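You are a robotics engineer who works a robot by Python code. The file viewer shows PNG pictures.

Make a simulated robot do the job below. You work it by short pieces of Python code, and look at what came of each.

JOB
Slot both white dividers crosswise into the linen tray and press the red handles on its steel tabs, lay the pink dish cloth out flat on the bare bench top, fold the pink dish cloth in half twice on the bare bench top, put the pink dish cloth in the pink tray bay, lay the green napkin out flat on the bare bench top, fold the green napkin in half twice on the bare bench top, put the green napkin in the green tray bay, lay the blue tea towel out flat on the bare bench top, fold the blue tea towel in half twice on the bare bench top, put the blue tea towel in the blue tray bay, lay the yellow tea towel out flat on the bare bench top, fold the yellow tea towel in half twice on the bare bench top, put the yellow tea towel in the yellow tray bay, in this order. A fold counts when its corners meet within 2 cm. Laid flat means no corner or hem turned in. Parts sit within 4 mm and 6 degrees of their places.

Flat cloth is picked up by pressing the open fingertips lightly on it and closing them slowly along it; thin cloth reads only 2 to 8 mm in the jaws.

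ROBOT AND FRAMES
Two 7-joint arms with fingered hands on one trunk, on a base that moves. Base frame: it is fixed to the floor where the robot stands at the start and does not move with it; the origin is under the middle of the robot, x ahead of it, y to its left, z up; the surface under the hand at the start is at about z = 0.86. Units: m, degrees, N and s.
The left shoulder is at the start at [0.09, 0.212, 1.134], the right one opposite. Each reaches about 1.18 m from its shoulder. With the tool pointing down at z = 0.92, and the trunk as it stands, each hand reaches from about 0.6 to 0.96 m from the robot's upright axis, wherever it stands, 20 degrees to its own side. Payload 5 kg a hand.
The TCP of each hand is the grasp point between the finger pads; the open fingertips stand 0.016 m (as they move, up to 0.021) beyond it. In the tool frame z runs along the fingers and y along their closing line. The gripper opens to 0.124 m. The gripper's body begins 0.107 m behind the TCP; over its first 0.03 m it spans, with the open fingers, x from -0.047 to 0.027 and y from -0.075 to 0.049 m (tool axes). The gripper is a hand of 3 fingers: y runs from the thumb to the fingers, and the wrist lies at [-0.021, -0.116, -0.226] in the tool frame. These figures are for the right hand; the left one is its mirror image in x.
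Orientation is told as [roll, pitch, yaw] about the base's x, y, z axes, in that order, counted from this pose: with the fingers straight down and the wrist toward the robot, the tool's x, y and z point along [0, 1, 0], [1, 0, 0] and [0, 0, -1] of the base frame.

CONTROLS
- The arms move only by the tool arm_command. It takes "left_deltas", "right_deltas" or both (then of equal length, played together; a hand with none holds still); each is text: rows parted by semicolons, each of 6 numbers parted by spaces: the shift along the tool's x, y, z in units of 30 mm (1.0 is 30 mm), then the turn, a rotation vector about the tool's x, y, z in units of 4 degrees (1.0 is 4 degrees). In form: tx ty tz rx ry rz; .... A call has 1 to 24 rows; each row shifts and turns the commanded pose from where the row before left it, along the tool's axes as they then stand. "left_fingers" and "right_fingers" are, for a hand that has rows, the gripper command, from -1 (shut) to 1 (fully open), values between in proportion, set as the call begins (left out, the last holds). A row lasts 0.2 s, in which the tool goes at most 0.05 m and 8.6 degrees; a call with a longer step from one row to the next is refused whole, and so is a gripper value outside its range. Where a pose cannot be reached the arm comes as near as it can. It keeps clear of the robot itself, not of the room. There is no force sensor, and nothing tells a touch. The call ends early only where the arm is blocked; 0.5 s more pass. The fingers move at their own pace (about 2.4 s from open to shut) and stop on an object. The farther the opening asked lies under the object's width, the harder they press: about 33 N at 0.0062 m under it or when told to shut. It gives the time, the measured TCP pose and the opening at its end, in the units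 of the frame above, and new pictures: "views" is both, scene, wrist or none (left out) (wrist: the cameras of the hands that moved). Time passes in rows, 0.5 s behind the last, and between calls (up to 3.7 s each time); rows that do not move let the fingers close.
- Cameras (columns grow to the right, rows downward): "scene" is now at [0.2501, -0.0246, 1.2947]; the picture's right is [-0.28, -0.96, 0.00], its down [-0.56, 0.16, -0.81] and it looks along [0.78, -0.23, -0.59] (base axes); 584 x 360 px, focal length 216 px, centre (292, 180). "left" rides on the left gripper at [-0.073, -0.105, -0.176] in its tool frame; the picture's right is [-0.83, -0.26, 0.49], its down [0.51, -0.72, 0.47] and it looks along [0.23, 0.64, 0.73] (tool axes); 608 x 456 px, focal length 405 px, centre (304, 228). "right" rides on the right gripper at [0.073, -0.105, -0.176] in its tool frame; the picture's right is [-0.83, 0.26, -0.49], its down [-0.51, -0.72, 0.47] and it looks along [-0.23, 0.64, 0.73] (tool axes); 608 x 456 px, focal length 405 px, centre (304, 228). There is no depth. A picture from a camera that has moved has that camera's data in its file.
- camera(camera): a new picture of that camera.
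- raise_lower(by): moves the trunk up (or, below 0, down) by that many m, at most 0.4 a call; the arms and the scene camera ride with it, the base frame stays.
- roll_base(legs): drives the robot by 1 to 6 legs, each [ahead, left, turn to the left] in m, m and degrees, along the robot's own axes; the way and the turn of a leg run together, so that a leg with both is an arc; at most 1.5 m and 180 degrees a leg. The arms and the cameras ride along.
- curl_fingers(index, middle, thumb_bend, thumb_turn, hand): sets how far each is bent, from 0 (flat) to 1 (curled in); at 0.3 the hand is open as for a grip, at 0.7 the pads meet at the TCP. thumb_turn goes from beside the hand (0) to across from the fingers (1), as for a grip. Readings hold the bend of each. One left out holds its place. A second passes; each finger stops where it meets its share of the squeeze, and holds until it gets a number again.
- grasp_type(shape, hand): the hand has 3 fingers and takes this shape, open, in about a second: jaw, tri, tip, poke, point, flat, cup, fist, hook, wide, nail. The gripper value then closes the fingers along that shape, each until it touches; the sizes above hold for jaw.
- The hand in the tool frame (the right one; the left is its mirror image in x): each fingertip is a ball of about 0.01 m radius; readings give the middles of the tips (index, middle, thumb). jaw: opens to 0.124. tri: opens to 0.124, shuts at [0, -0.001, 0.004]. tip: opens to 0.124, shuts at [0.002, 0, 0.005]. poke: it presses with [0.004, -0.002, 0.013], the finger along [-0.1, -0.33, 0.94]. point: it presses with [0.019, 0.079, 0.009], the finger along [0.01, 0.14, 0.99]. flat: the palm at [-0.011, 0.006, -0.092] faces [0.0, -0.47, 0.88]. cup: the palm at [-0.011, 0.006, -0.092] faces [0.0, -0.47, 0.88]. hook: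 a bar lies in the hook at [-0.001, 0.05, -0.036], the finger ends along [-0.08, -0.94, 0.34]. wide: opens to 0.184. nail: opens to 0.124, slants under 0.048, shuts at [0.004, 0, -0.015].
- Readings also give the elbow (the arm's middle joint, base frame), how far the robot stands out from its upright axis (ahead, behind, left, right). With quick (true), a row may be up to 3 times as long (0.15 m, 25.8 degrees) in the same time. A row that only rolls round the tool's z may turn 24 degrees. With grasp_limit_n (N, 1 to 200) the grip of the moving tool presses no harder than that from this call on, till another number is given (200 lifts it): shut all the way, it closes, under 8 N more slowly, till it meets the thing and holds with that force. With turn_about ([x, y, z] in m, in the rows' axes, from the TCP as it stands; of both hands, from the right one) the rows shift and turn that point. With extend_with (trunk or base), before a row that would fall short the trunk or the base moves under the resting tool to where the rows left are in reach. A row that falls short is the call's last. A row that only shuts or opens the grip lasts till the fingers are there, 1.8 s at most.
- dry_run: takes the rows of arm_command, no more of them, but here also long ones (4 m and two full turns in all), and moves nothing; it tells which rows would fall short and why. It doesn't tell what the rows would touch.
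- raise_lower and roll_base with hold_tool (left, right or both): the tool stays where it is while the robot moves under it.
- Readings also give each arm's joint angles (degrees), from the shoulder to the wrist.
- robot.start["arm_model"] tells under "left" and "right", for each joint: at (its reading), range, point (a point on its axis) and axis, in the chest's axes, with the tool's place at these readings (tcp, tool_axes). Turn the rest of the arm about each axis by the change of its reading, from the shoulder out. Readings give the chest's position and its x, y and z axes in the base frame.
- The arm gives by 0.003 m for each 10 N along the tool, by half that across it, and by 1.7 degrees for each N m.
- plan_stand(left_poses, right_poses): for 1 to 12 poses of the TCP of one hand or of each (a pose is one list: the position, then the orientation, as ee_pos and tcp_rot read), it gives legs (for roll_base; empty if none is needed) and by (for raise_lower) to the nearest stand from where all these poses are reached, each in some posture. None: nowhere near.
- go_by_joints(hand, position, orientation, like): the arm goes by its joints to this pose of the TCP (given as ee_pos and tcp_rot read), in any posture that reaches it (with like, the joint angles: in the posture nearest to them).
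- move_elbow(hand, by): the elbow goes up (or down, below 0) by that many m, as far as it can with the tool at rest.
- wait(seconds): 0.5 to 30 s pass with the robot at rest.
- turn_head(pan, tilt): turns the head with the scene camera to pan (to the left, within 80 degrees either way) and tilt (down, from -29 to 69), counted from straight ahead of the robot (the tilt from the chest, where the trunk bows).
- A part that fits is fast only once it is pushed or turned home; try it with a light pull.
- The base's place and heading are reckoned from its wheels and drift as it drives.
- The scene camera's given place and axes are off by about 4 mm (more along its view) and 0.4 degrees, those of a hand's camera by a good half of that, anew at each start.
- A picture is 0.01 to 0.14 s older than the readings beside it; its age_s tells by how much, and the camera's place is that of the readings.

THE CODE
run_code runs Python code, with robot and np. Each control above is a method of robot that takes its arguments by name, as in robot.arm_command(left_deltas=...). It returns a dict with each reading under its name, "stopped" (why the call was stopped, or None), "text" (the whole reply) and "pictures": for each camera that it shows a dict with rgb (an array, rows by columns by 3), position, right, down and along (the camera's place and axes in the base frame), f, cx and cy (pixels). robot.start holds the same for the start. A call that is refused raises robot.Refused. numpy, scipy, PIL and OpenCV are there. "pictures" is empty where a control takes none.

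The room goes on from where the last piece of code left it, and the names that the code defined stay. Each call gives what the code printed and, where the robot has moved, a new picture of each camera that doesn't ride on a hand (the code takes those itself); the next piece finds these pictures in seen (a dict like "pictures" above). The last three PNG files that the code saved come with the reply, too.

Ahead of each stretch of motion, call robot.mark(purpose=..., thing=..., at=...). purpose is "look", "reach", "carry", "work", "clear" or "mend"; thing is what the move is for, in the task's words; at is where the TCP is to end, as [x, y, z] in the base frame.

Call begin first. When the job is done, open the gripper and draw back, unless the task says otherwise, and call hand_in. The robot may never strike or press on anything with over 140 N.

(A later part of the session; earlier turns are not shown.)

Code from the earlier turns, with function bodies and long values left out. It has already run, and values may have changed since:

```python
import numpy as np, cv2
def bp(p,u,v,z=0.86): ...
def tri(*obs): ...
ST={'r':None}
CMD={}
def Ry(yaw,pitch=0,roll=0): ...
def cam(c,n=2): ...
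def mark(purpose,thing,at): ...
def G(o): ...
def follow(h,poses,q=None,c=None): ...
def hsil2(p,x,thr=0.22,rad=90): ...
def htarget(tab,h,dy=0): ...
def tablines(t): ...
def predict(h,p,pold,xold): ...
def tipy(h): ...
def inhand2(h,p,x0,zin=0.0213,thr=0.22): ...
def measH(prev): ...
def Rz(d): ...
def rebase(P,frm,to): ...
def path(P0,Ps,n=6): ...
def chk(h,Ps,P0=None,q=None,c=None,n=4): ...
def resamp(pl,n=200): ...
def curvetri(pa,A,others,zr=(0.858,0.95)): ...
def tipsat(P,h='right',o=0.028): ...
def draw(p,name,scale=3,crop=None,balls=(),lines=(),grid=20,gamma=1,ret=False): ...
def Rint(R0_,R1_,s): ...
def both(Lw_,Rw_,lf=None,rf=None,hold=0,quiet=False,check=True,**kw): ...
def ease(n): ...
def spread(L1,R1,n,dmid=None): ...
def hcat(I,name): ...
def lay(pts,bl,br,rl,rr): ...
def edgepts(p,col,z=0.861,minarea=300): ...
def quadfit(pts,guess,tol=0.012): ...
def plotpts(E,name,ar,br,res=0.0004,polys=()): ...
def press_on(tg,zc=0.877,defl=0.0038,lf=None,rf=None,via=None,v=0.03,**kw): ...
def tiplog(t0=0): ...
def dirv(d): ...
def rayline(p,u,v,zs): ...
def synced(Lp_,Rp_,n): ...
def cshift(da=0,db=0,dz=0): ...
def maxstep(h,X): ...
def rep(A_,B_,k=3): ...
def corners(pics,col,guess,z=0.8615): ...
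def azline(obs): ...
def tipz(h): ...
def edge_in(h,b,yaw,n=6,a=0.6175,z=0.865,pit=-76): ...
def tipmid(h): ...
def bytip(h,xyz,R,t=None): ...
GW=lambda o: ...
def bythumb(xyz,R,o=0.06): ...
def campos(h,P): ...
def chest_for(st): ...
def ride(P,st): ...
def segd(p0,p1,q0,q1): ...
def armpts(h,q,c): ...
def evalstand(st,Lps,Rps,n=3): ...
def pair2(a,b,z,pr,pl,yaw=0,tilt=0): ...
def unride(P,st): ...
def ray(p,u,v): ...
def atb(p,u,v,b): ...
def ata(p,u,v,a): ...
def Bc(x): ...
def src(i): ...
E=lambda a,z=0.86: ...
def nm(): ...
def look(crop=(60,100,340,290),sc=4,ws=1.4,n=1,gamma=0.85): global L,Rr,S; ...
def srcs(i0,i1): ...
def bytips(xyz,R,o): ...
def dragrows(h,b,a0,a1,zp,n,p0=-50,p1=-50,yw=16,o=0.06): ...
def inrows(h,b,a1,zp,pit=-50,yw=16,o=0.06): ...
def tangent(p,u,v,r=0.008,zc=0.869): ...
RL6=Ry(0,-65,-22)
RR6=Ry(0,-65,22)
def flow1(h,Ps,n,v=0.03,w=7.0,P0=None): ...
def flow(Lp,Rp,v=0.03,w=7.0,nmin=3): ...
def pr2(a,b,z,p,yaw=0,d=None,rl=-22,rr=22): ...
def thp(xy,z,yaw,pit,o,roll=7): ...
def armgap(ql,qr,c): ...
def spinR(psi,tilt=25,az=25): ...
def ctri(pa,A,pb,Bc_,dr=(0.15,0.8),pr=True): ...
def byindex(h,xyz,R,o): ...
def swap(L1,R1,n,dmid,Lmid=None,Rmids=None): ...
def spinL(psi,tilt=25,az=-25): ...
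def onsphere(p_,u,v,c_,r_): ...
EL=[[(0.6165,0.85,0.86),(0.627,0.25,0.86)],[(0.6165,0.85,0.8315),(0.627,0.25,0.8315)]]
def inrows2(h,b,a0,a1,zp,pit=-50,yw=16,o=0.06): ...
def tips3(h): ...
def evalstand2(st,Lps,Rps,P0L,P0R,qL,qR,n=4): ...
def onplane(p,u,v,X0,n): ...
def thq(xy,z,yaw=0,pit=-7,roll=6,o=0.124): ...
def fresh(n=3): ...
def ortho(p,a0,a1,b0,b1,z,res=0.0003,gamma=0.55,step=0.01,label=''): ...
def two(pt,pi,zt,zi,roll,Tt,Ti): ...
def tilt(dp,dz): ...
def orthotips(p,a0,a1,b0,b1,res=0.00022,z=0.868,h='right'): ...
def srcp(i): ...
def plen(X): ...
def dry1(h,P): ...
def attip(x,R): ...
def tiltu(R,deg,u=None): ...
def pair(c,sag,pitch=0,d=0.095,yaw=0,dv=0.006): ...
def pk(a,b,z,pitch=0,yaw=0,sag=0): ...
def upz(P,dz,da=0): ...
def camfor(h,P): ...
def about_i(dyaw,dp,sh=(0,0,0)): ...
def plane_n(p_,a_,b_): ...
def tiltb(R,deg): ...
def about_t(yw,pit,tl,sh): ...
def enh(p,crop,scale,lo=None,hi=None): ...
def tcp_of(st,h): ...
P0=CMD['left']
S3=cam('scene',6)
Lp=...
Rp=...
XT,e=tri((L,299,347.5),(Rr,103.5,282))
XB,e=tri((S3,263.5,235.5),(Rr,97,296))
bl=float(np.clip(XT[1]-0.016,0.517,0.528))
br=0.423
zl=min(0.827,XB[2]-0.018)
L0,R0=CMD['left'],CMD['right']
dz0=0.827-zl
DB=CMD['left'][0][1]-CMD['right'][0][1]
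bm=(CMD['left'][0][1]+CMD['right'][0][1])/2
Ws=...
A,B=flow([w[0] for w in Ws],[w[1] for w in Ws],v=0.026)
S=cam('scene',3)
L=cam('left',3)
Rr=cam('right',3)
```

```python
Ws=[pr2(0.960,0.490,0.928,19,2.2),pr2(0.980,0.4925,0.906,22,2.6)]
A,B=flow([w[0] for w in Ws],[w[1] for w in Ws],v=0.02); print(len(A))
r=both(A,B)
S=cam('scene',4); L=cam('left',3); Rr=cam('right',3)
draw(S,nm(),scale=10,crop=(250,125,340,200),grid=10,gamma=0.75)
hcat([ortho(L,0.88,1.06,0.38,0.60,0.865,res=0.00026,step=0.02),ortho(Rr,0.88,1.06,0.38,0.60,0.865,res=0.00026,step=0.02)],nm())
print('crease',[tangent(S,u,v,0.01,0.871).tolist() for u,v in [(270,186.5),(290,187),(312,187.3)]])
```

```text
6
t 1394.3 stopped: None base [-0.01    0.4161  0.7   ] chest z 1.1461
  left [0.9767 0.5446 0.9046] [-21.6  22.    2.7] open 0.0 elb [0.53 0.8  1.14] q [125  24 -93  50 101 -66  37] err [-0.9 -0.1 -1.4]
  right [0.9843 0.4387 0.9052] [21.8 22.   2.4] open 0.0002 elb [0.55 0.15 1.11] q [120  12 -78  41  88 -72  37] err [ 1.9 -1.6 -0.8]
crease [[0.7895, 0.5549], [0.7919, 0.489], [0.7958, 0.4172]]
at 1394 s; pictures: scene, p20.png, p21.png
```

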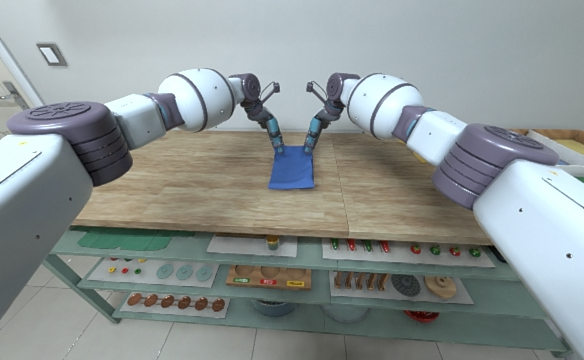

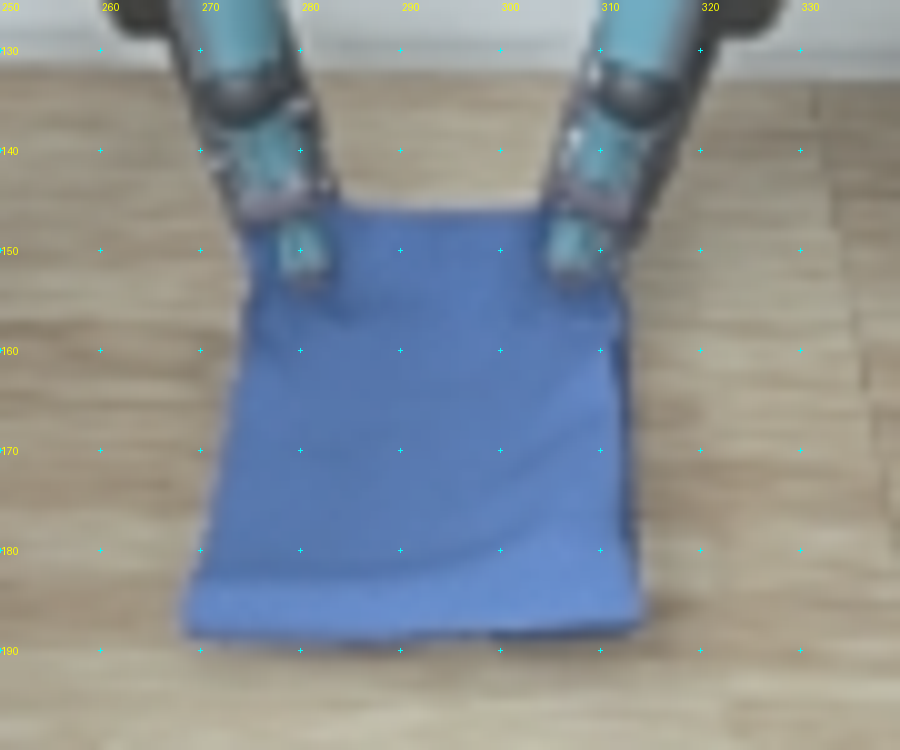

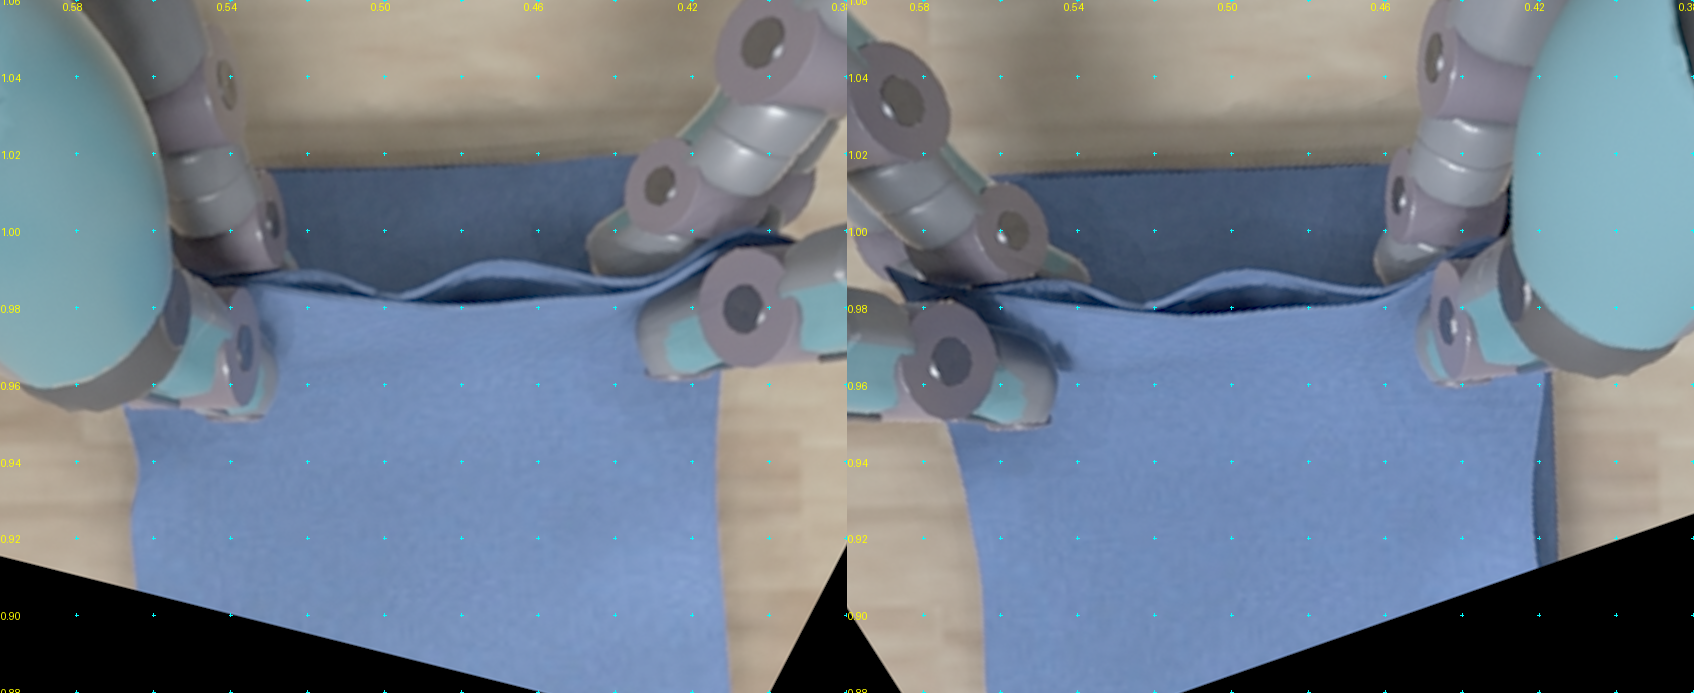

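```python
L0,R0=CMD['left'],CMD['right']
A=[(L0[0]+np.array([0.008,0.000,-0.004])*s,Ry(2.6,22-1*s,-22)) for s in (0.55,1)]
B=[(R0[0]+np.array([0.009,-0.001,-0.003])*s,Ry(2.6,22-2*s,22)) for s in (0.55,1)]
r=both(A,B,quiet=True)
mark('clear','blue tea towel',[0.99,0.41,0.96])
L0,R0=CMD['left'],CMD['right']
seq=[((0,0,0),20),((0,0,0),20),((0,0,0),19),((0,0,0.001),17),((0,0,0.002),15),((0.002,0.001,0.005),13),((0.004,0.006,0.016),11),((0.003,0.016,0.034),8),((-0.004,0.028,0.056),4)]
r=both([(L0[0]+np.array(d),Ry(2.6,p,-22)) for d,p in seq],[(R0[0]+np.array(d)*[1,-1,1],Ry(2.6,p,22)) for d,p in seq],lf=GW(0.085),rf=G(0.085))
S=cam('scene',4); L=cam('left',5); Rr=cam('right',5)
draw(S,nm(),scale=10,crop=(250,125,340,200),grid=10,gamma=0.75)
hcat([ortho(L,0.92,1.05,0.39,0.60,0.868,res=0.00022,step=0.01),ortho(Rr,0.92,1.05,0.39,0.60,0.868,res=0.00022,step=0.01)],nm())
Q3=corners([S,L,Rr],'blue',[(0.785,0.555),(0.788,0.41),(1.02,0.42),(1.014,0.565)],z=0.866)
```

```text
t 1397.9 stopped: None base [-0.0101  0.4161  0.7   ] chest z 1.1454
  left [0.9823 0.5734 0.9559] [-21.7   3.8   2.9] open 0.0876 elb [0.48 0.88 1.17] q [129  35 -96  68  89 -51  46] err [ 0.6  0.7 -2.1]
  right [0.9896 0.4103 0.9592] [22.2  3.7  2.4] open 0.0838 elb [0.53 0.05 1.12] q [121  24 -80  64  77 -58  47] err [ 2.3 -1.   0.2]
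[[0.7898, 0.5593], [0.7976, 0.409], [1.033, 0.4193], [1.0232, 0.5681]] [np.int64(41), np.int64(245), np.int64(343), np.int64(270)] sides [0.151 0.236 0.149 0.234]
at 1398 s; pictures: scene, p22.png, p23.png
```

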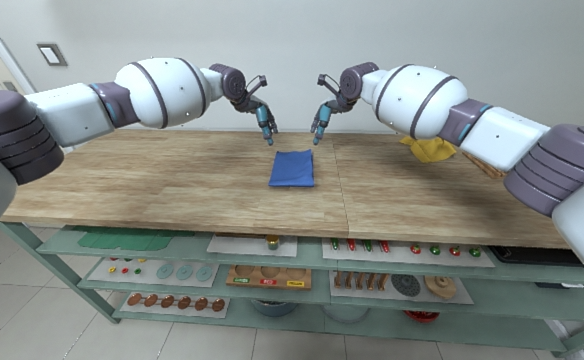

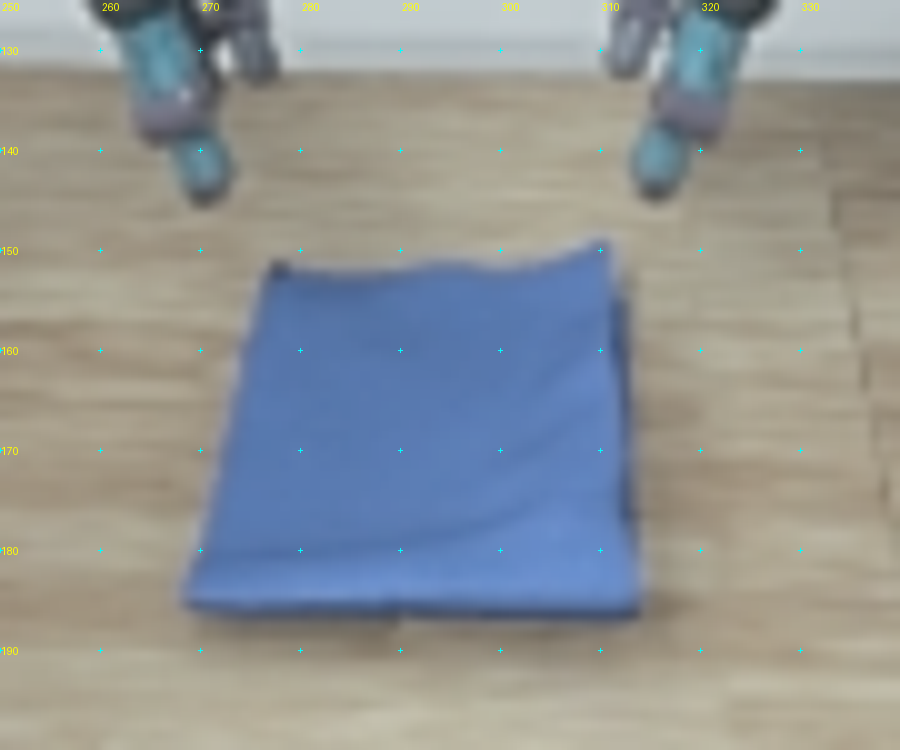

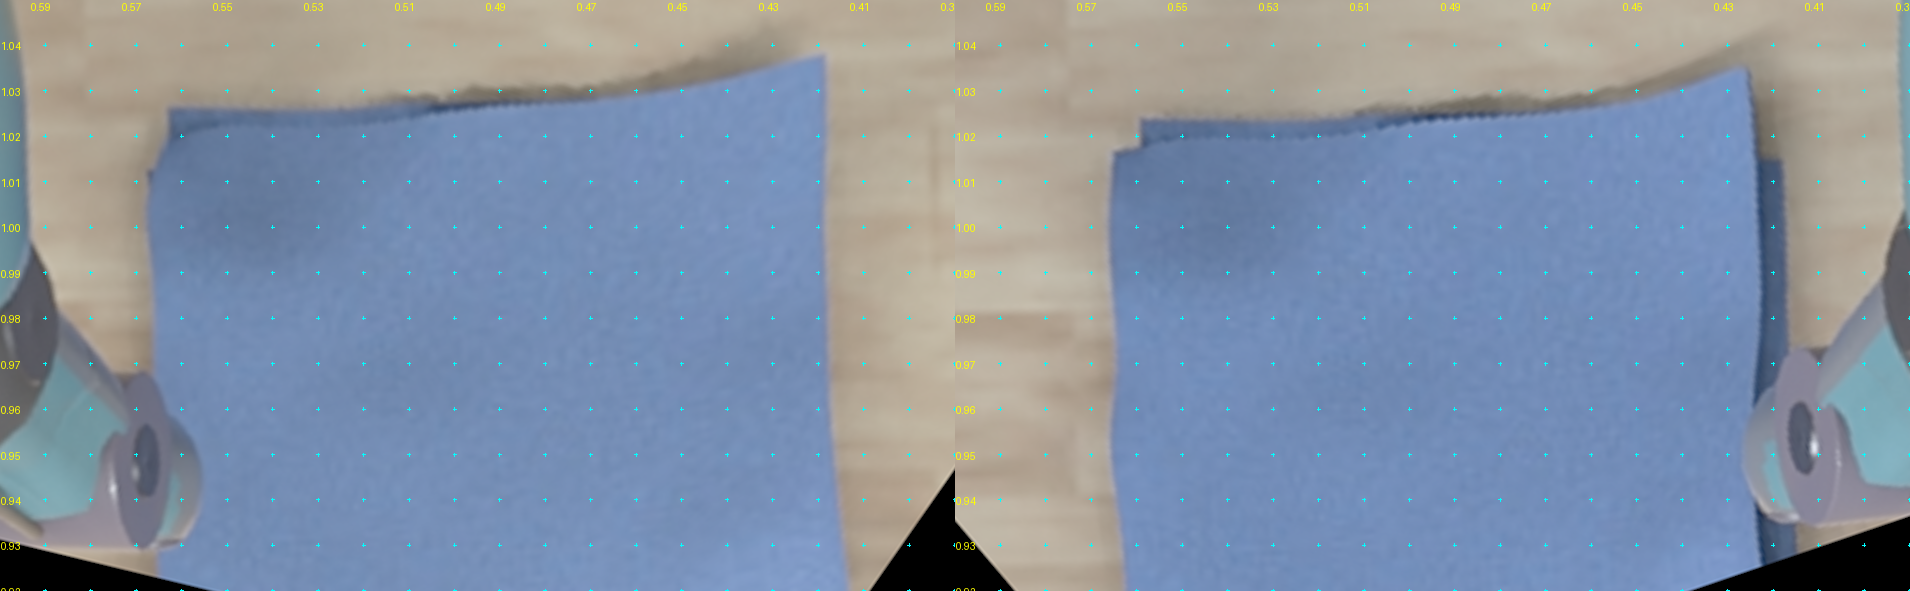

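```python
y0=-103; T1=np.array([0.895,0.497,0.900]); Rl=Ry(y0,-0.8,0)
P0=CMD['left']; n=17
Rp=[(np.array([0.80,0.28,0.985]),Ry(0,-18,22)),(np.array([0.635,0.22,0.925]),Ry(0,-48,22))]
_,B=synced(None,Rp,n)
A=[(P0[0]*(1-s)+T1*s+[0,0,0.02*np.sin(np.pi*s)],Rint(P0[1],Rl,s)) for s in ease(n)]
zp=0.878
def rotpose(s):
    c=np.array([0.895+(0.765-0.895)*min(1,(s*1.25))**0.9,0.497+(0.469-0.497)*s,zp]); return (c,Ry(y0+180*s,-0.8,0))
ss=ease(26); Arot=[rotpose(s) for s in ss]
FL=follow('left',A+Arot); print(maxstep('left',A),'err',max(x[1] for x in FL),[np.round(x[0]).astype(int).tolist() for x in FL[n-1::6]+[FL[-1]]])
print([round(float(np.linalg.norm(campos('left',x)-campos('right',y))),3) for x,y in zip(A,B)][::3])
mark('reach','blue tea towel',[T1[0],T1[1],zp])
r=both(A,B,lf=GW(0.07),rf=G(0.06),quiet=True)
if r is not None:
    print(np.round(tipz('left'),4).tolist())
    mark('work','blue tea towel',[0.721,0.469,zp])
    r=both([(np.r_[T1[:2],0.887],Rl),(np.r_[T1[:2],zp],Rl),(np.r_[T1[:2],zp],Rl)]+[rotpose(s*0.5) for s in ease(14)],None)
    print(np.round(tipz('left'),4).tolist())
    S=cam('scene',4); L=cam('left',3); Rr=cam('right',3)
    draw(S,nm(),scale=8,crop=(230,150,350,235),grid=10,gamma=0.75)
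    hcat([draw(L,None,scale=1.4,gamma=0.65,grid=40,ret=True),draw(Rr,None,scale=1.4,gamma=0.65,grid=40,ret=True)],nm())
```

```text
(np.float64(0.01), np.float64(7.9)) err 4.8965478280389004e-05 [[118, 21, -78, 48, 116, -85, -77], [118, 35, -84, 77, 105, -59, -34], [125, 40, -96, 100, 63, -57, 48], [125, 31, -96, 105, 53, -93, 103], [124, 21, -94, 94, 65, -114, 136], [127, 19, -98, 91, 72, -114, 144]]
[0.169, 0.224, 0.308, 0.405, 0.501, 0.573]
[[0.8769, 0.4544, 0.8977], [0.8997, 0.4484, 0.8976], [0.9041, 0.5406, 0.8975]]
t 1405.6 stopped: None base [-0.01    0.4161  0.7   ] chest z 1.145
  left [0.8097 0.483  0.8819] [ -0.3  -0.8 -13.2] open 0.0701 elb [0.47 0.91 1.14] q [124  39 -94 102  58 -63  58] err [-0.2  0.   3.9]
  right [0.6386 0.2209 0.9249] [ 22.  -48.1  -0.1] open 0.0592 elb [ 0.19 -0.25  1.06] q [ 85  79 -76 140 -29 -46 115] err [ 3.6  0.9 -0.1]
[[0.8508, 0.4651, 0.8776], [0.8562, 0.4875, 0.8774], [0.765, 0.4931, 0.8772]]
at 1406 s; pictures: scene, p24.png, p25.png
```

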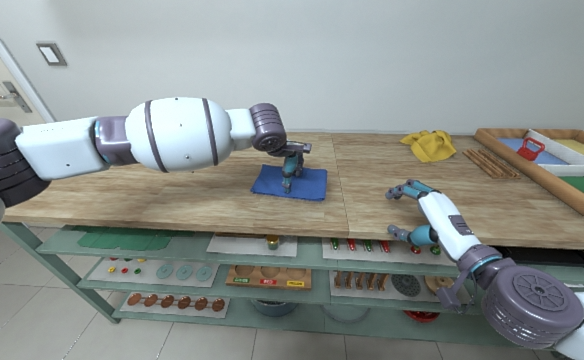

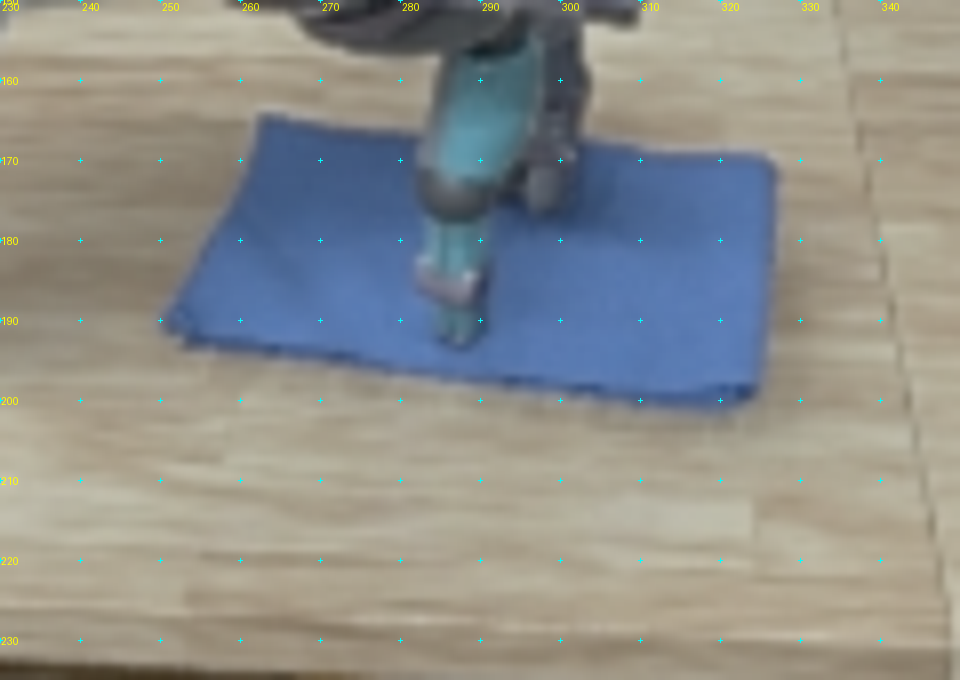

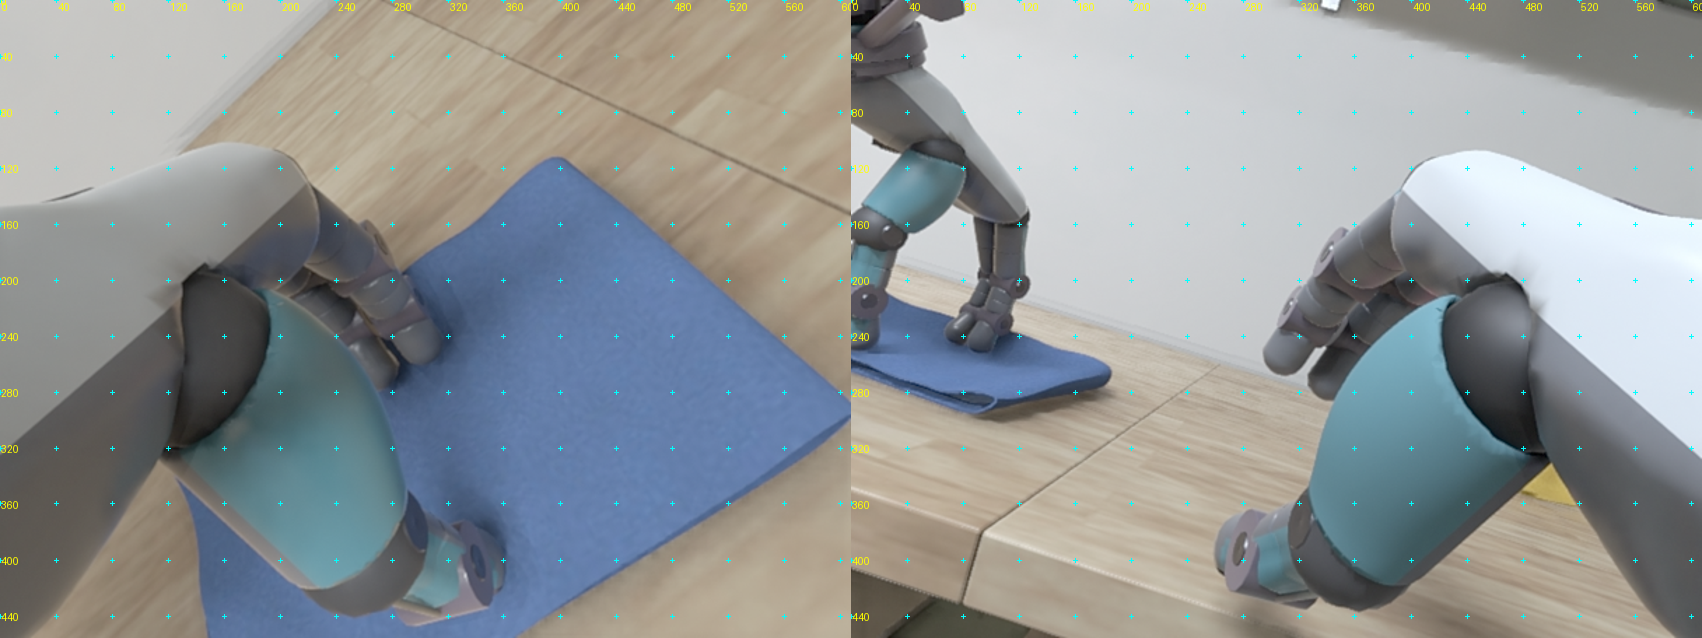

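```python
N1=bp(S,252.7,193.8,0.862); N2=bp(S,319,201.5,0.862); Tp=bp(S,250,190.5,0.873); F1=bp(S,262.7,164.3,0.888); F2=bp(S,326.5,169.5,0.88)
print(np.round([N1,N2,Tp,F1,F2],4)); ax=np.degrees(np.arctan2(N1[1]-N2[1],N1[0]-N2[0])); print('axis',ax)
print('L edge',np.round(bp(L,372,454,0.863),4),np.round(bp(L,606,302,0.863),4))
E1,E2=bp(L,372,454,0.863),bp(L,606,302,0.863); ax2=np.degrees(np.arctan2(E1[1]-E2[1],E1[0]-E2[0])); print('axis2',ax2)
ax=(ax+ax2)/2; u_=np.array([np.cos(np.radians(ax)),np.sin(np.radians(ax))]); v_=np.array([u_[1],-u_[0]])
p=CMD['left'][0]; du=(N1[:2]-p[:2])@u_+0.003; dv=(N1[:2]-p[:2])@v_; print('corner rel hand',du,dv)
rem=(181-ax)*1.05; yA=-13; yB=yA+rem; print('end yaw',yB)
end=np.array([0.598+du-0.004,0.475+0.0]); print(end)
def rp(s):
    f=min(1,s); g=max(0,(s-0.55)/0.65)
    return (np.array([p[0]+(0.765-p[0])*min(1,s/0.6)+(end[0]-0.765)*g**1.6,p[1]+(end[1]-p[1])*f,zp+0.0005]),Ry(yA+rem*f,-0.8,0))
A=[rp(s*1.2) for s in ease(19)]; rep(A,None,6)
mark('work','blue tea towel',A[-1][0])
r=both(A,None)
print(np.round(tipz('left'),4).tolist())
S=cam('scene',4); L=cam('left',3); Rr=cam('right',3)
draw(S,nm(),scale=8,crop=(230,160,350,255),grid=10,gamma=0.75,lines=EL)
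hcat([draw(L,None,scale=1.4,gamma=0.65,grid=40,ret=True),draw(Rr,None,scale=1.4,gamma=0.65,grid=40,ret=True)],nm())
```

```text
[[0.7523 0.6031 0.862 ]
 [0.7322 0.3954 0.862 ]
 [0.7546 0.611  0.873 ]
 [0.8871 0.5957 0.888 ]
 [0.8823 0.3685 0.88  ]]
axis 84.46409083410207
L edge [0.7425 0.4937 0.863 ] [0.7327 0.3791 0.863 ]
axis2 85.14958548063709
corner rel hand 0.11742831922768071 -0.06816993505224561
end yaw 88.00281993476194
[0.7114 0.475 ]
left step (np.float64(0.007), np.float64(8.0)) [[124, 39, -95, 103, 56, -66, 63], [124, 31, -94, 105, 52, -93, 101], [127, 21, -98, 95, 71, -114, 144], [131, 20, -103, 96, 84, -114, 161], [131, 20, -103, 96, 84, -114, 161]] e 0.0001
t 1410.0 stopped: None base [-0.01    0.4161  0.7   ] chest z 1.1457
  left [0.7118 0.4749 0.879 ] [ 0.1 -0.6 88.2] open 0.07 elb [0.53 0.74 1.25] q [ 140   17 -115   96   93 -105  161] err [ 0.4 -0.1  0.5]
  right [0.6385 0.2209 0.9244] [ 22.1 -48.   -0.1] open 0.0592 elb [ 0.19 -0.26  1.06] q [ 85  79 -76 140 -29 -46 116] err [ 3.5  0.9 -0.6]
[[0.7212, 0.5188, 0.8744], [0.6982, 0.5196, 0.8745], [0.7089, 0.4265, 0.8749]]
at 1410 s; pictures: scene, p26.png, p27.png
```

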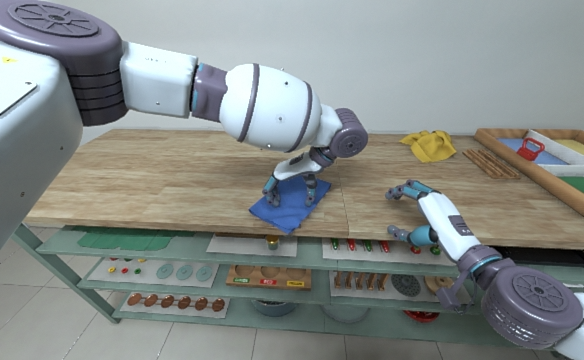

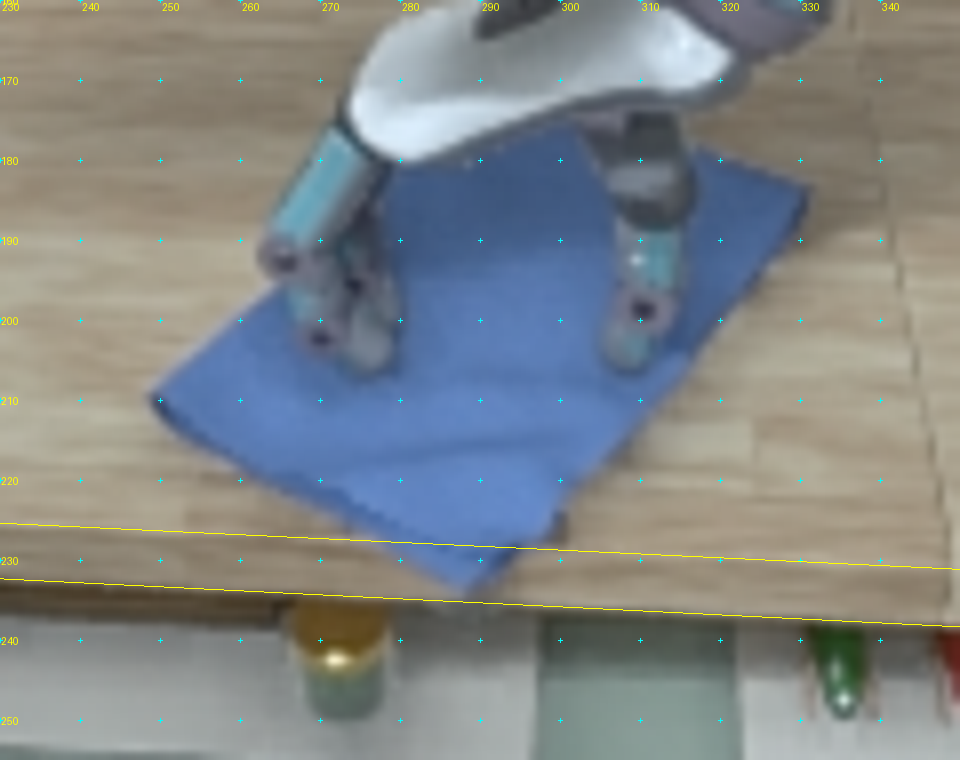

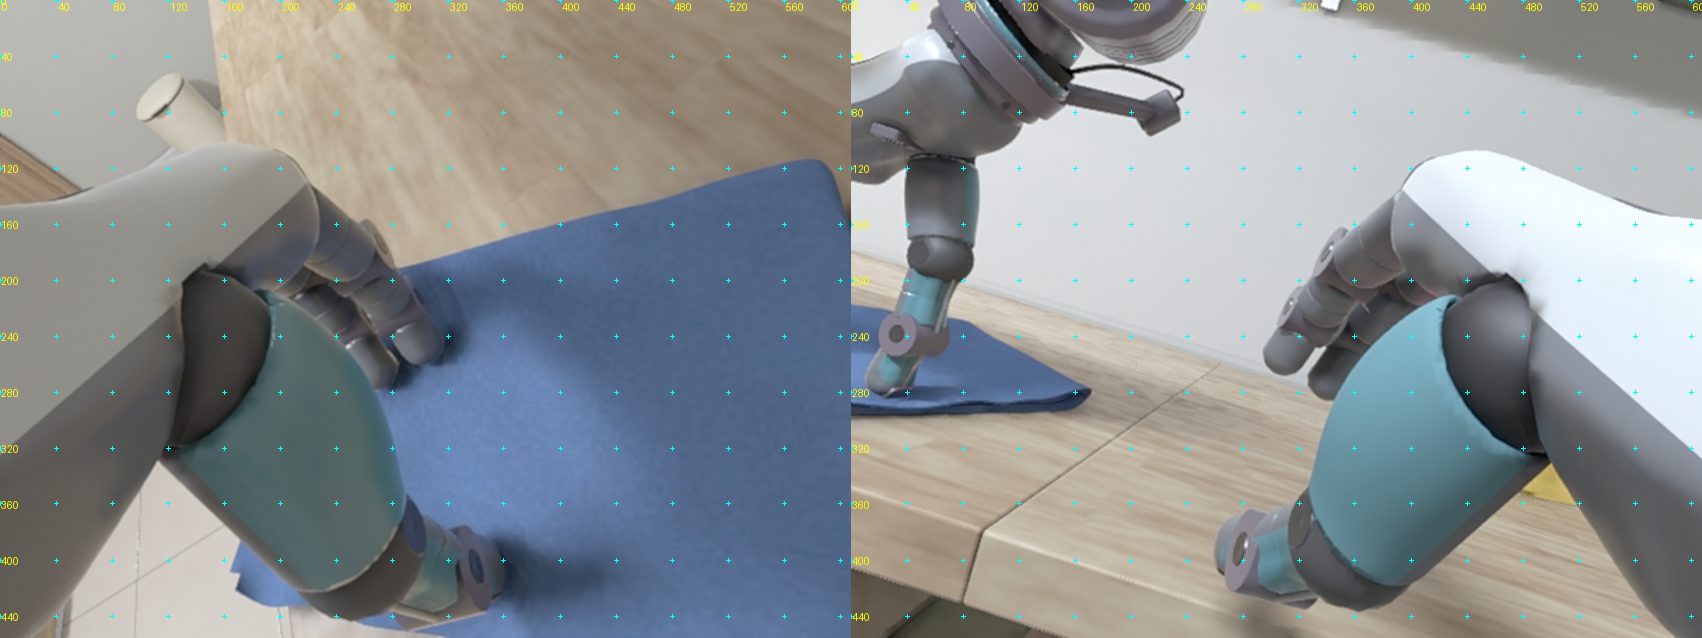

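```python
Cc=bp(S,288.5,234,0.86); Kc=bp(S,249,210.5,0.872); FRc=bp(S,330.5,185,0.868); FLc=bp(L,590,118,0.876); print(np.round([Cc,Kc,FRc,FLc],4))
cen=(Cc+Kc+FRc+FLc)[:2]/4; dd_=(FRc+FLc-Cc-Kc)[:2]; ax=np.degrees(np.arctan2(dd_[1],dd_[0])); print(cen,ax,np.linalg.norm(dd_)/2)
P0=CMD['left']; Rl=Ry(ax,-0.5,0); T1=np.r_[cen,0.895]
A=[(P0[0]+[0,0,0.008],P0[1]),(P0[0]+[0,0,0.022],P0[1])]
mark('mend','blue tea towel',[cen[0],cen[1],0.87])
r=both(A,None,quiet=True); P0=CMD['left']
A=[(P0[0]*(1-s)+T1*s+[0,0,0.008*np.sin(np.pi*s)],Ry(88+(ax-88)*s,-0.6,0)) for s in ease(19)]
print(maxstep('left',A))
r=both(A,None,lf=GW(0.135))
F=np.array(ST['r']['left_fingertips']); print(F,np.round(tipz('left'),4).tolist())
S=cam('scene',4); L=cam('left',3)
T_=[np.r_[x[:2],0.879] for x in tips3('left')]
hcat([draw(S,None,scale=7,crop=(230,160,350,255),grid=10,gamma=0.75,balls=T_,ret=True),draw(L,None,scale=1.45,gamma=0.65,grid=40,ret=True,balls=T_)],nm())
```

```text
[[0.6038 0.4745 0.86  ]
 [0.6681 0.5925 0.872 ]
 [0.8098 0.3573 0.868 ]
 [0.8749 0.4893 0.876 ]]
[0.7392 0.4784] -28.113180307638125 0.23397699589660928
(np.float64(0.002), np.float64(7.6))
t 1415.8 stopped: None base [-0.0099  0.4161  0.7   ] chest z 1.1469
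  left [0.74   0.478  0.8961] [  0.   -0.9 -27.8] open 0.1365 elb [0.44 0.91 1.26] q [ 146   40 -120  112   68  -43   56] err [ 0.8 -0.4  1.1]
  right [0.6378 0.2219 0.9235] [ 22.  -48.   -0.1] open 0.0592 elb [ 0.19 -0.26  1.06] q [ 85  79 -76 140 -30 -46 116] err [ 2.8  1.9 -1.5]
[[-0.009   0.0757  0.0007]
 [ 0.016   0.0773  0.0027]
 [-0.0002 -0.0776 -0.0012]] [[0.8028, 0.4347, 0.8966], [0.8159, 0.4561, 0.8946], [0.6713, 0.514, 0.8961]]
at 1416 s; pictures: scene, p28.png
```

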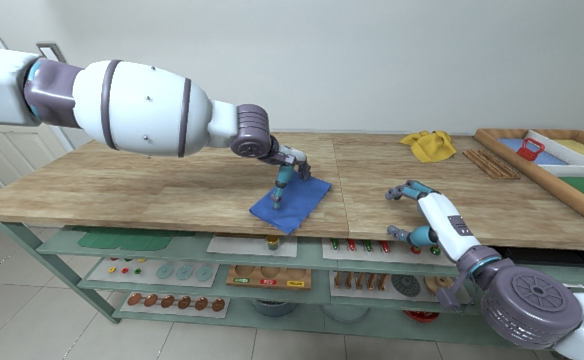

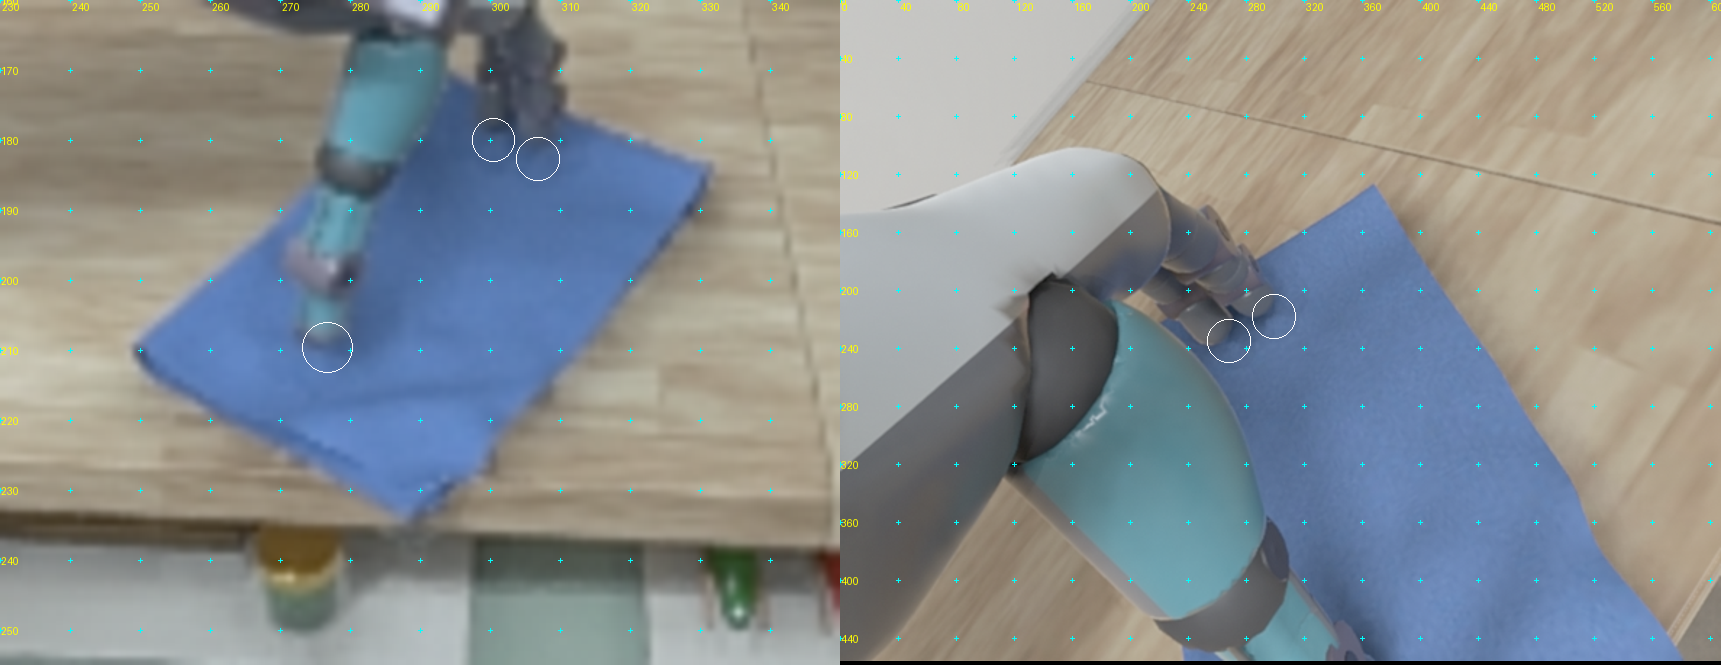

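```python
P0=CMD['left']; zp=0.8715; p0=P0[0][:2].copy(); y0=ax
mark('work','blue tea towel',[0.713,0.478,zp])
A=[(np.r_[p0,0.882],P0[1]),(np.r_[p0,zp],P0[1]),(np.r_[p0,zp],P0[1])]
for s in ease(9): A.append((np.array([p0[0]+(0.713-p0[0])*s**1.3,p0[1]+(0.478-p0[1])*s,zp]),Ry(y0+(2.6-y0)*s,-0.6,0)))
r=both(A,None); print(np.round(tipz('left'),4).tolist())
S3=cam('scene',5)
draw(S3,nm(),scale=10,crop=(235,165,345,255),grid=5,gamma=0.7,lines=EL)
Q4=corners([S3],'blue',[(0.598,0.55),(0.598,0.405),(0.83,0.41),(0.83,0.555)],z=0.866)
```

```text
t 1418.7 stopped: None base [-0.01    0.4161  0.7   ] chest z 1.1441
  left [0.7133 0.4767 0.8728] [ 0.2 -1.   2.4] open 0.1378 elb [0.46 0.88 1.26] q [ 144   36 -118  118   56  -67   95] err [ 0.3 -1.3  1.3]
  right [0.6375 0.2212 0.9246] [ 22.1 -48.1  -0.1] open 0.0592 elb [ 0.19 -0.25  1.06] q [ 85  79 -76 141 -29 -46 115] err [ 2.5  1.2 -0.4]
[[0.7893, 0.4708, 0.8734], [0.7907, 0.4956, 0.8718], [0.6356, 0.4725, 0.8734]]
[[0.598, 0.5486], [0.598, 0.3947], [0.83, 0.4025], [0.83, 0.5493]] [np.int64(1), np.int64(50), np.int64(0), np.int64(48)] sides [0.154 0.232 0.147 0.232]
at 1420 s; pictures: scene, p29.png
```

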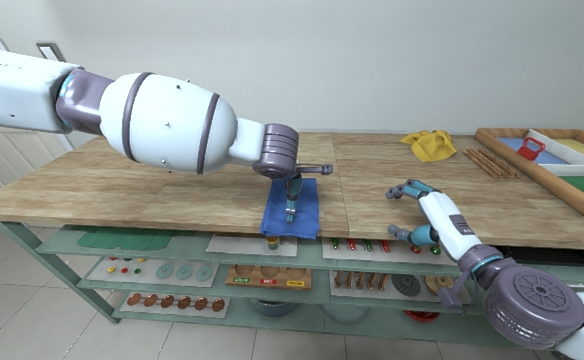

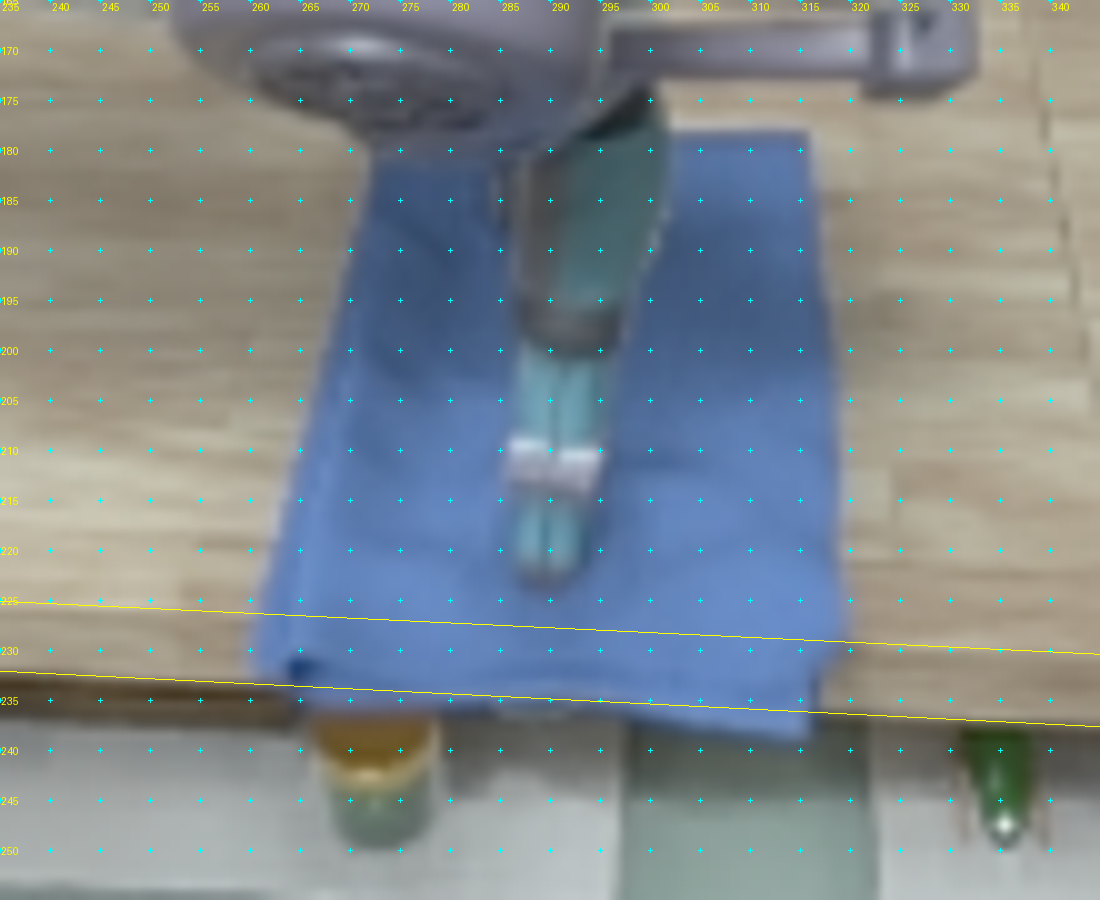

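```python
P0=CMD['left']
r=both([(P0[0]+[0,0,dz_],P0[1]) for dz_ in (0.008,0.024)],None,quiet=True)
S3=cam('scene',5)
Lp=[(np.array([0.69,0.495,0.955]),Ry(2,-22,-10)),(np.array([0.640,0.525,0.965]),Ry(0,-55,-21)),(np.array([0.592,0.527,0.915]),Ry(0,-69,-24)),bythumb([0.568,0.523,0.832],Ry(0,-68,-23))]
Rp=[(np.array([0.62,0.29,0.92]),Ry(0,-54,22)),(np.array([0.595,0.37,0.895]),Ry(0,-61,22)),bythumb([0.568,0.417,0.829],RR6)]
A,B=flow(Lp,Rp,v=0.022,w=6)
print(len(A),[np.round(tipsat(P,'left',max(0.06,0.137-0.012*i))[2][[0,2]],3).tolist() for i,P in enumerate(A)])
mark('reach','blue tea towel',A[-1][0])
r=both(A,B,lf=GW(0.06))
L=cam('left',4); Rr=cam('right',4); S=cam('scene',4)
hcat([draw(S3,None,scale=12,crop=(250,210,330,250),grid=5,gamma=0.7,ret=True),draw(S,None,scale=12,crop=(250,210,330,250),grid=5,gamma=0.7,ret=True)],nm())
hcat([draw(L,None,scale=3,crop=(250,180,570,420),gamma=0.6,grid=20,ret=True),draw(Rr,None,scale=3,crop=(50,180,360,420),gamma=0.6,grid=20,ret=True)],nm())
```

```text
19 [[0.631, 0.896], [0.634, 0.902], [0.637, 0.909], [0.64, 0.917], [0.642, 0.926], [0.645, 0.935], [0.647, 0.943], [0.645, 0.948], [0.641, 0.948], [0.635, 0.945], [0.627, 0.938], [0.617, 0.928], [0.604, 0.915], [0.592, 0.9], [0.583, 0.884], [0.576, 0.868], [0.572, 0.854], [0.57, 0.842], [0.568, 0.832]]
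t 1426.0 stopped: None base [-0.01    0.4161  0.7   ] chest z 1.1443
  left [0.5802 0.5237 0.8709] [-23.5 -68.1   0.8] open 0.0598 elb [0.32 1.03 1.03] q [ 105   60 -121  137  -68  -79  126] err [-0.6 -0.5 -0.1]
  right [0.5845 0.4143 0.8655] [ 22.6 -64.8  -0.7] open 0.0592 elb [ 0.3  -0.13  0.88] q [ 73  49 -85 136 -61 -69 105] err [ 1.7 -1.6 -1.8]
at 1426 s; pictures: scene, p30.png, p31.png
```

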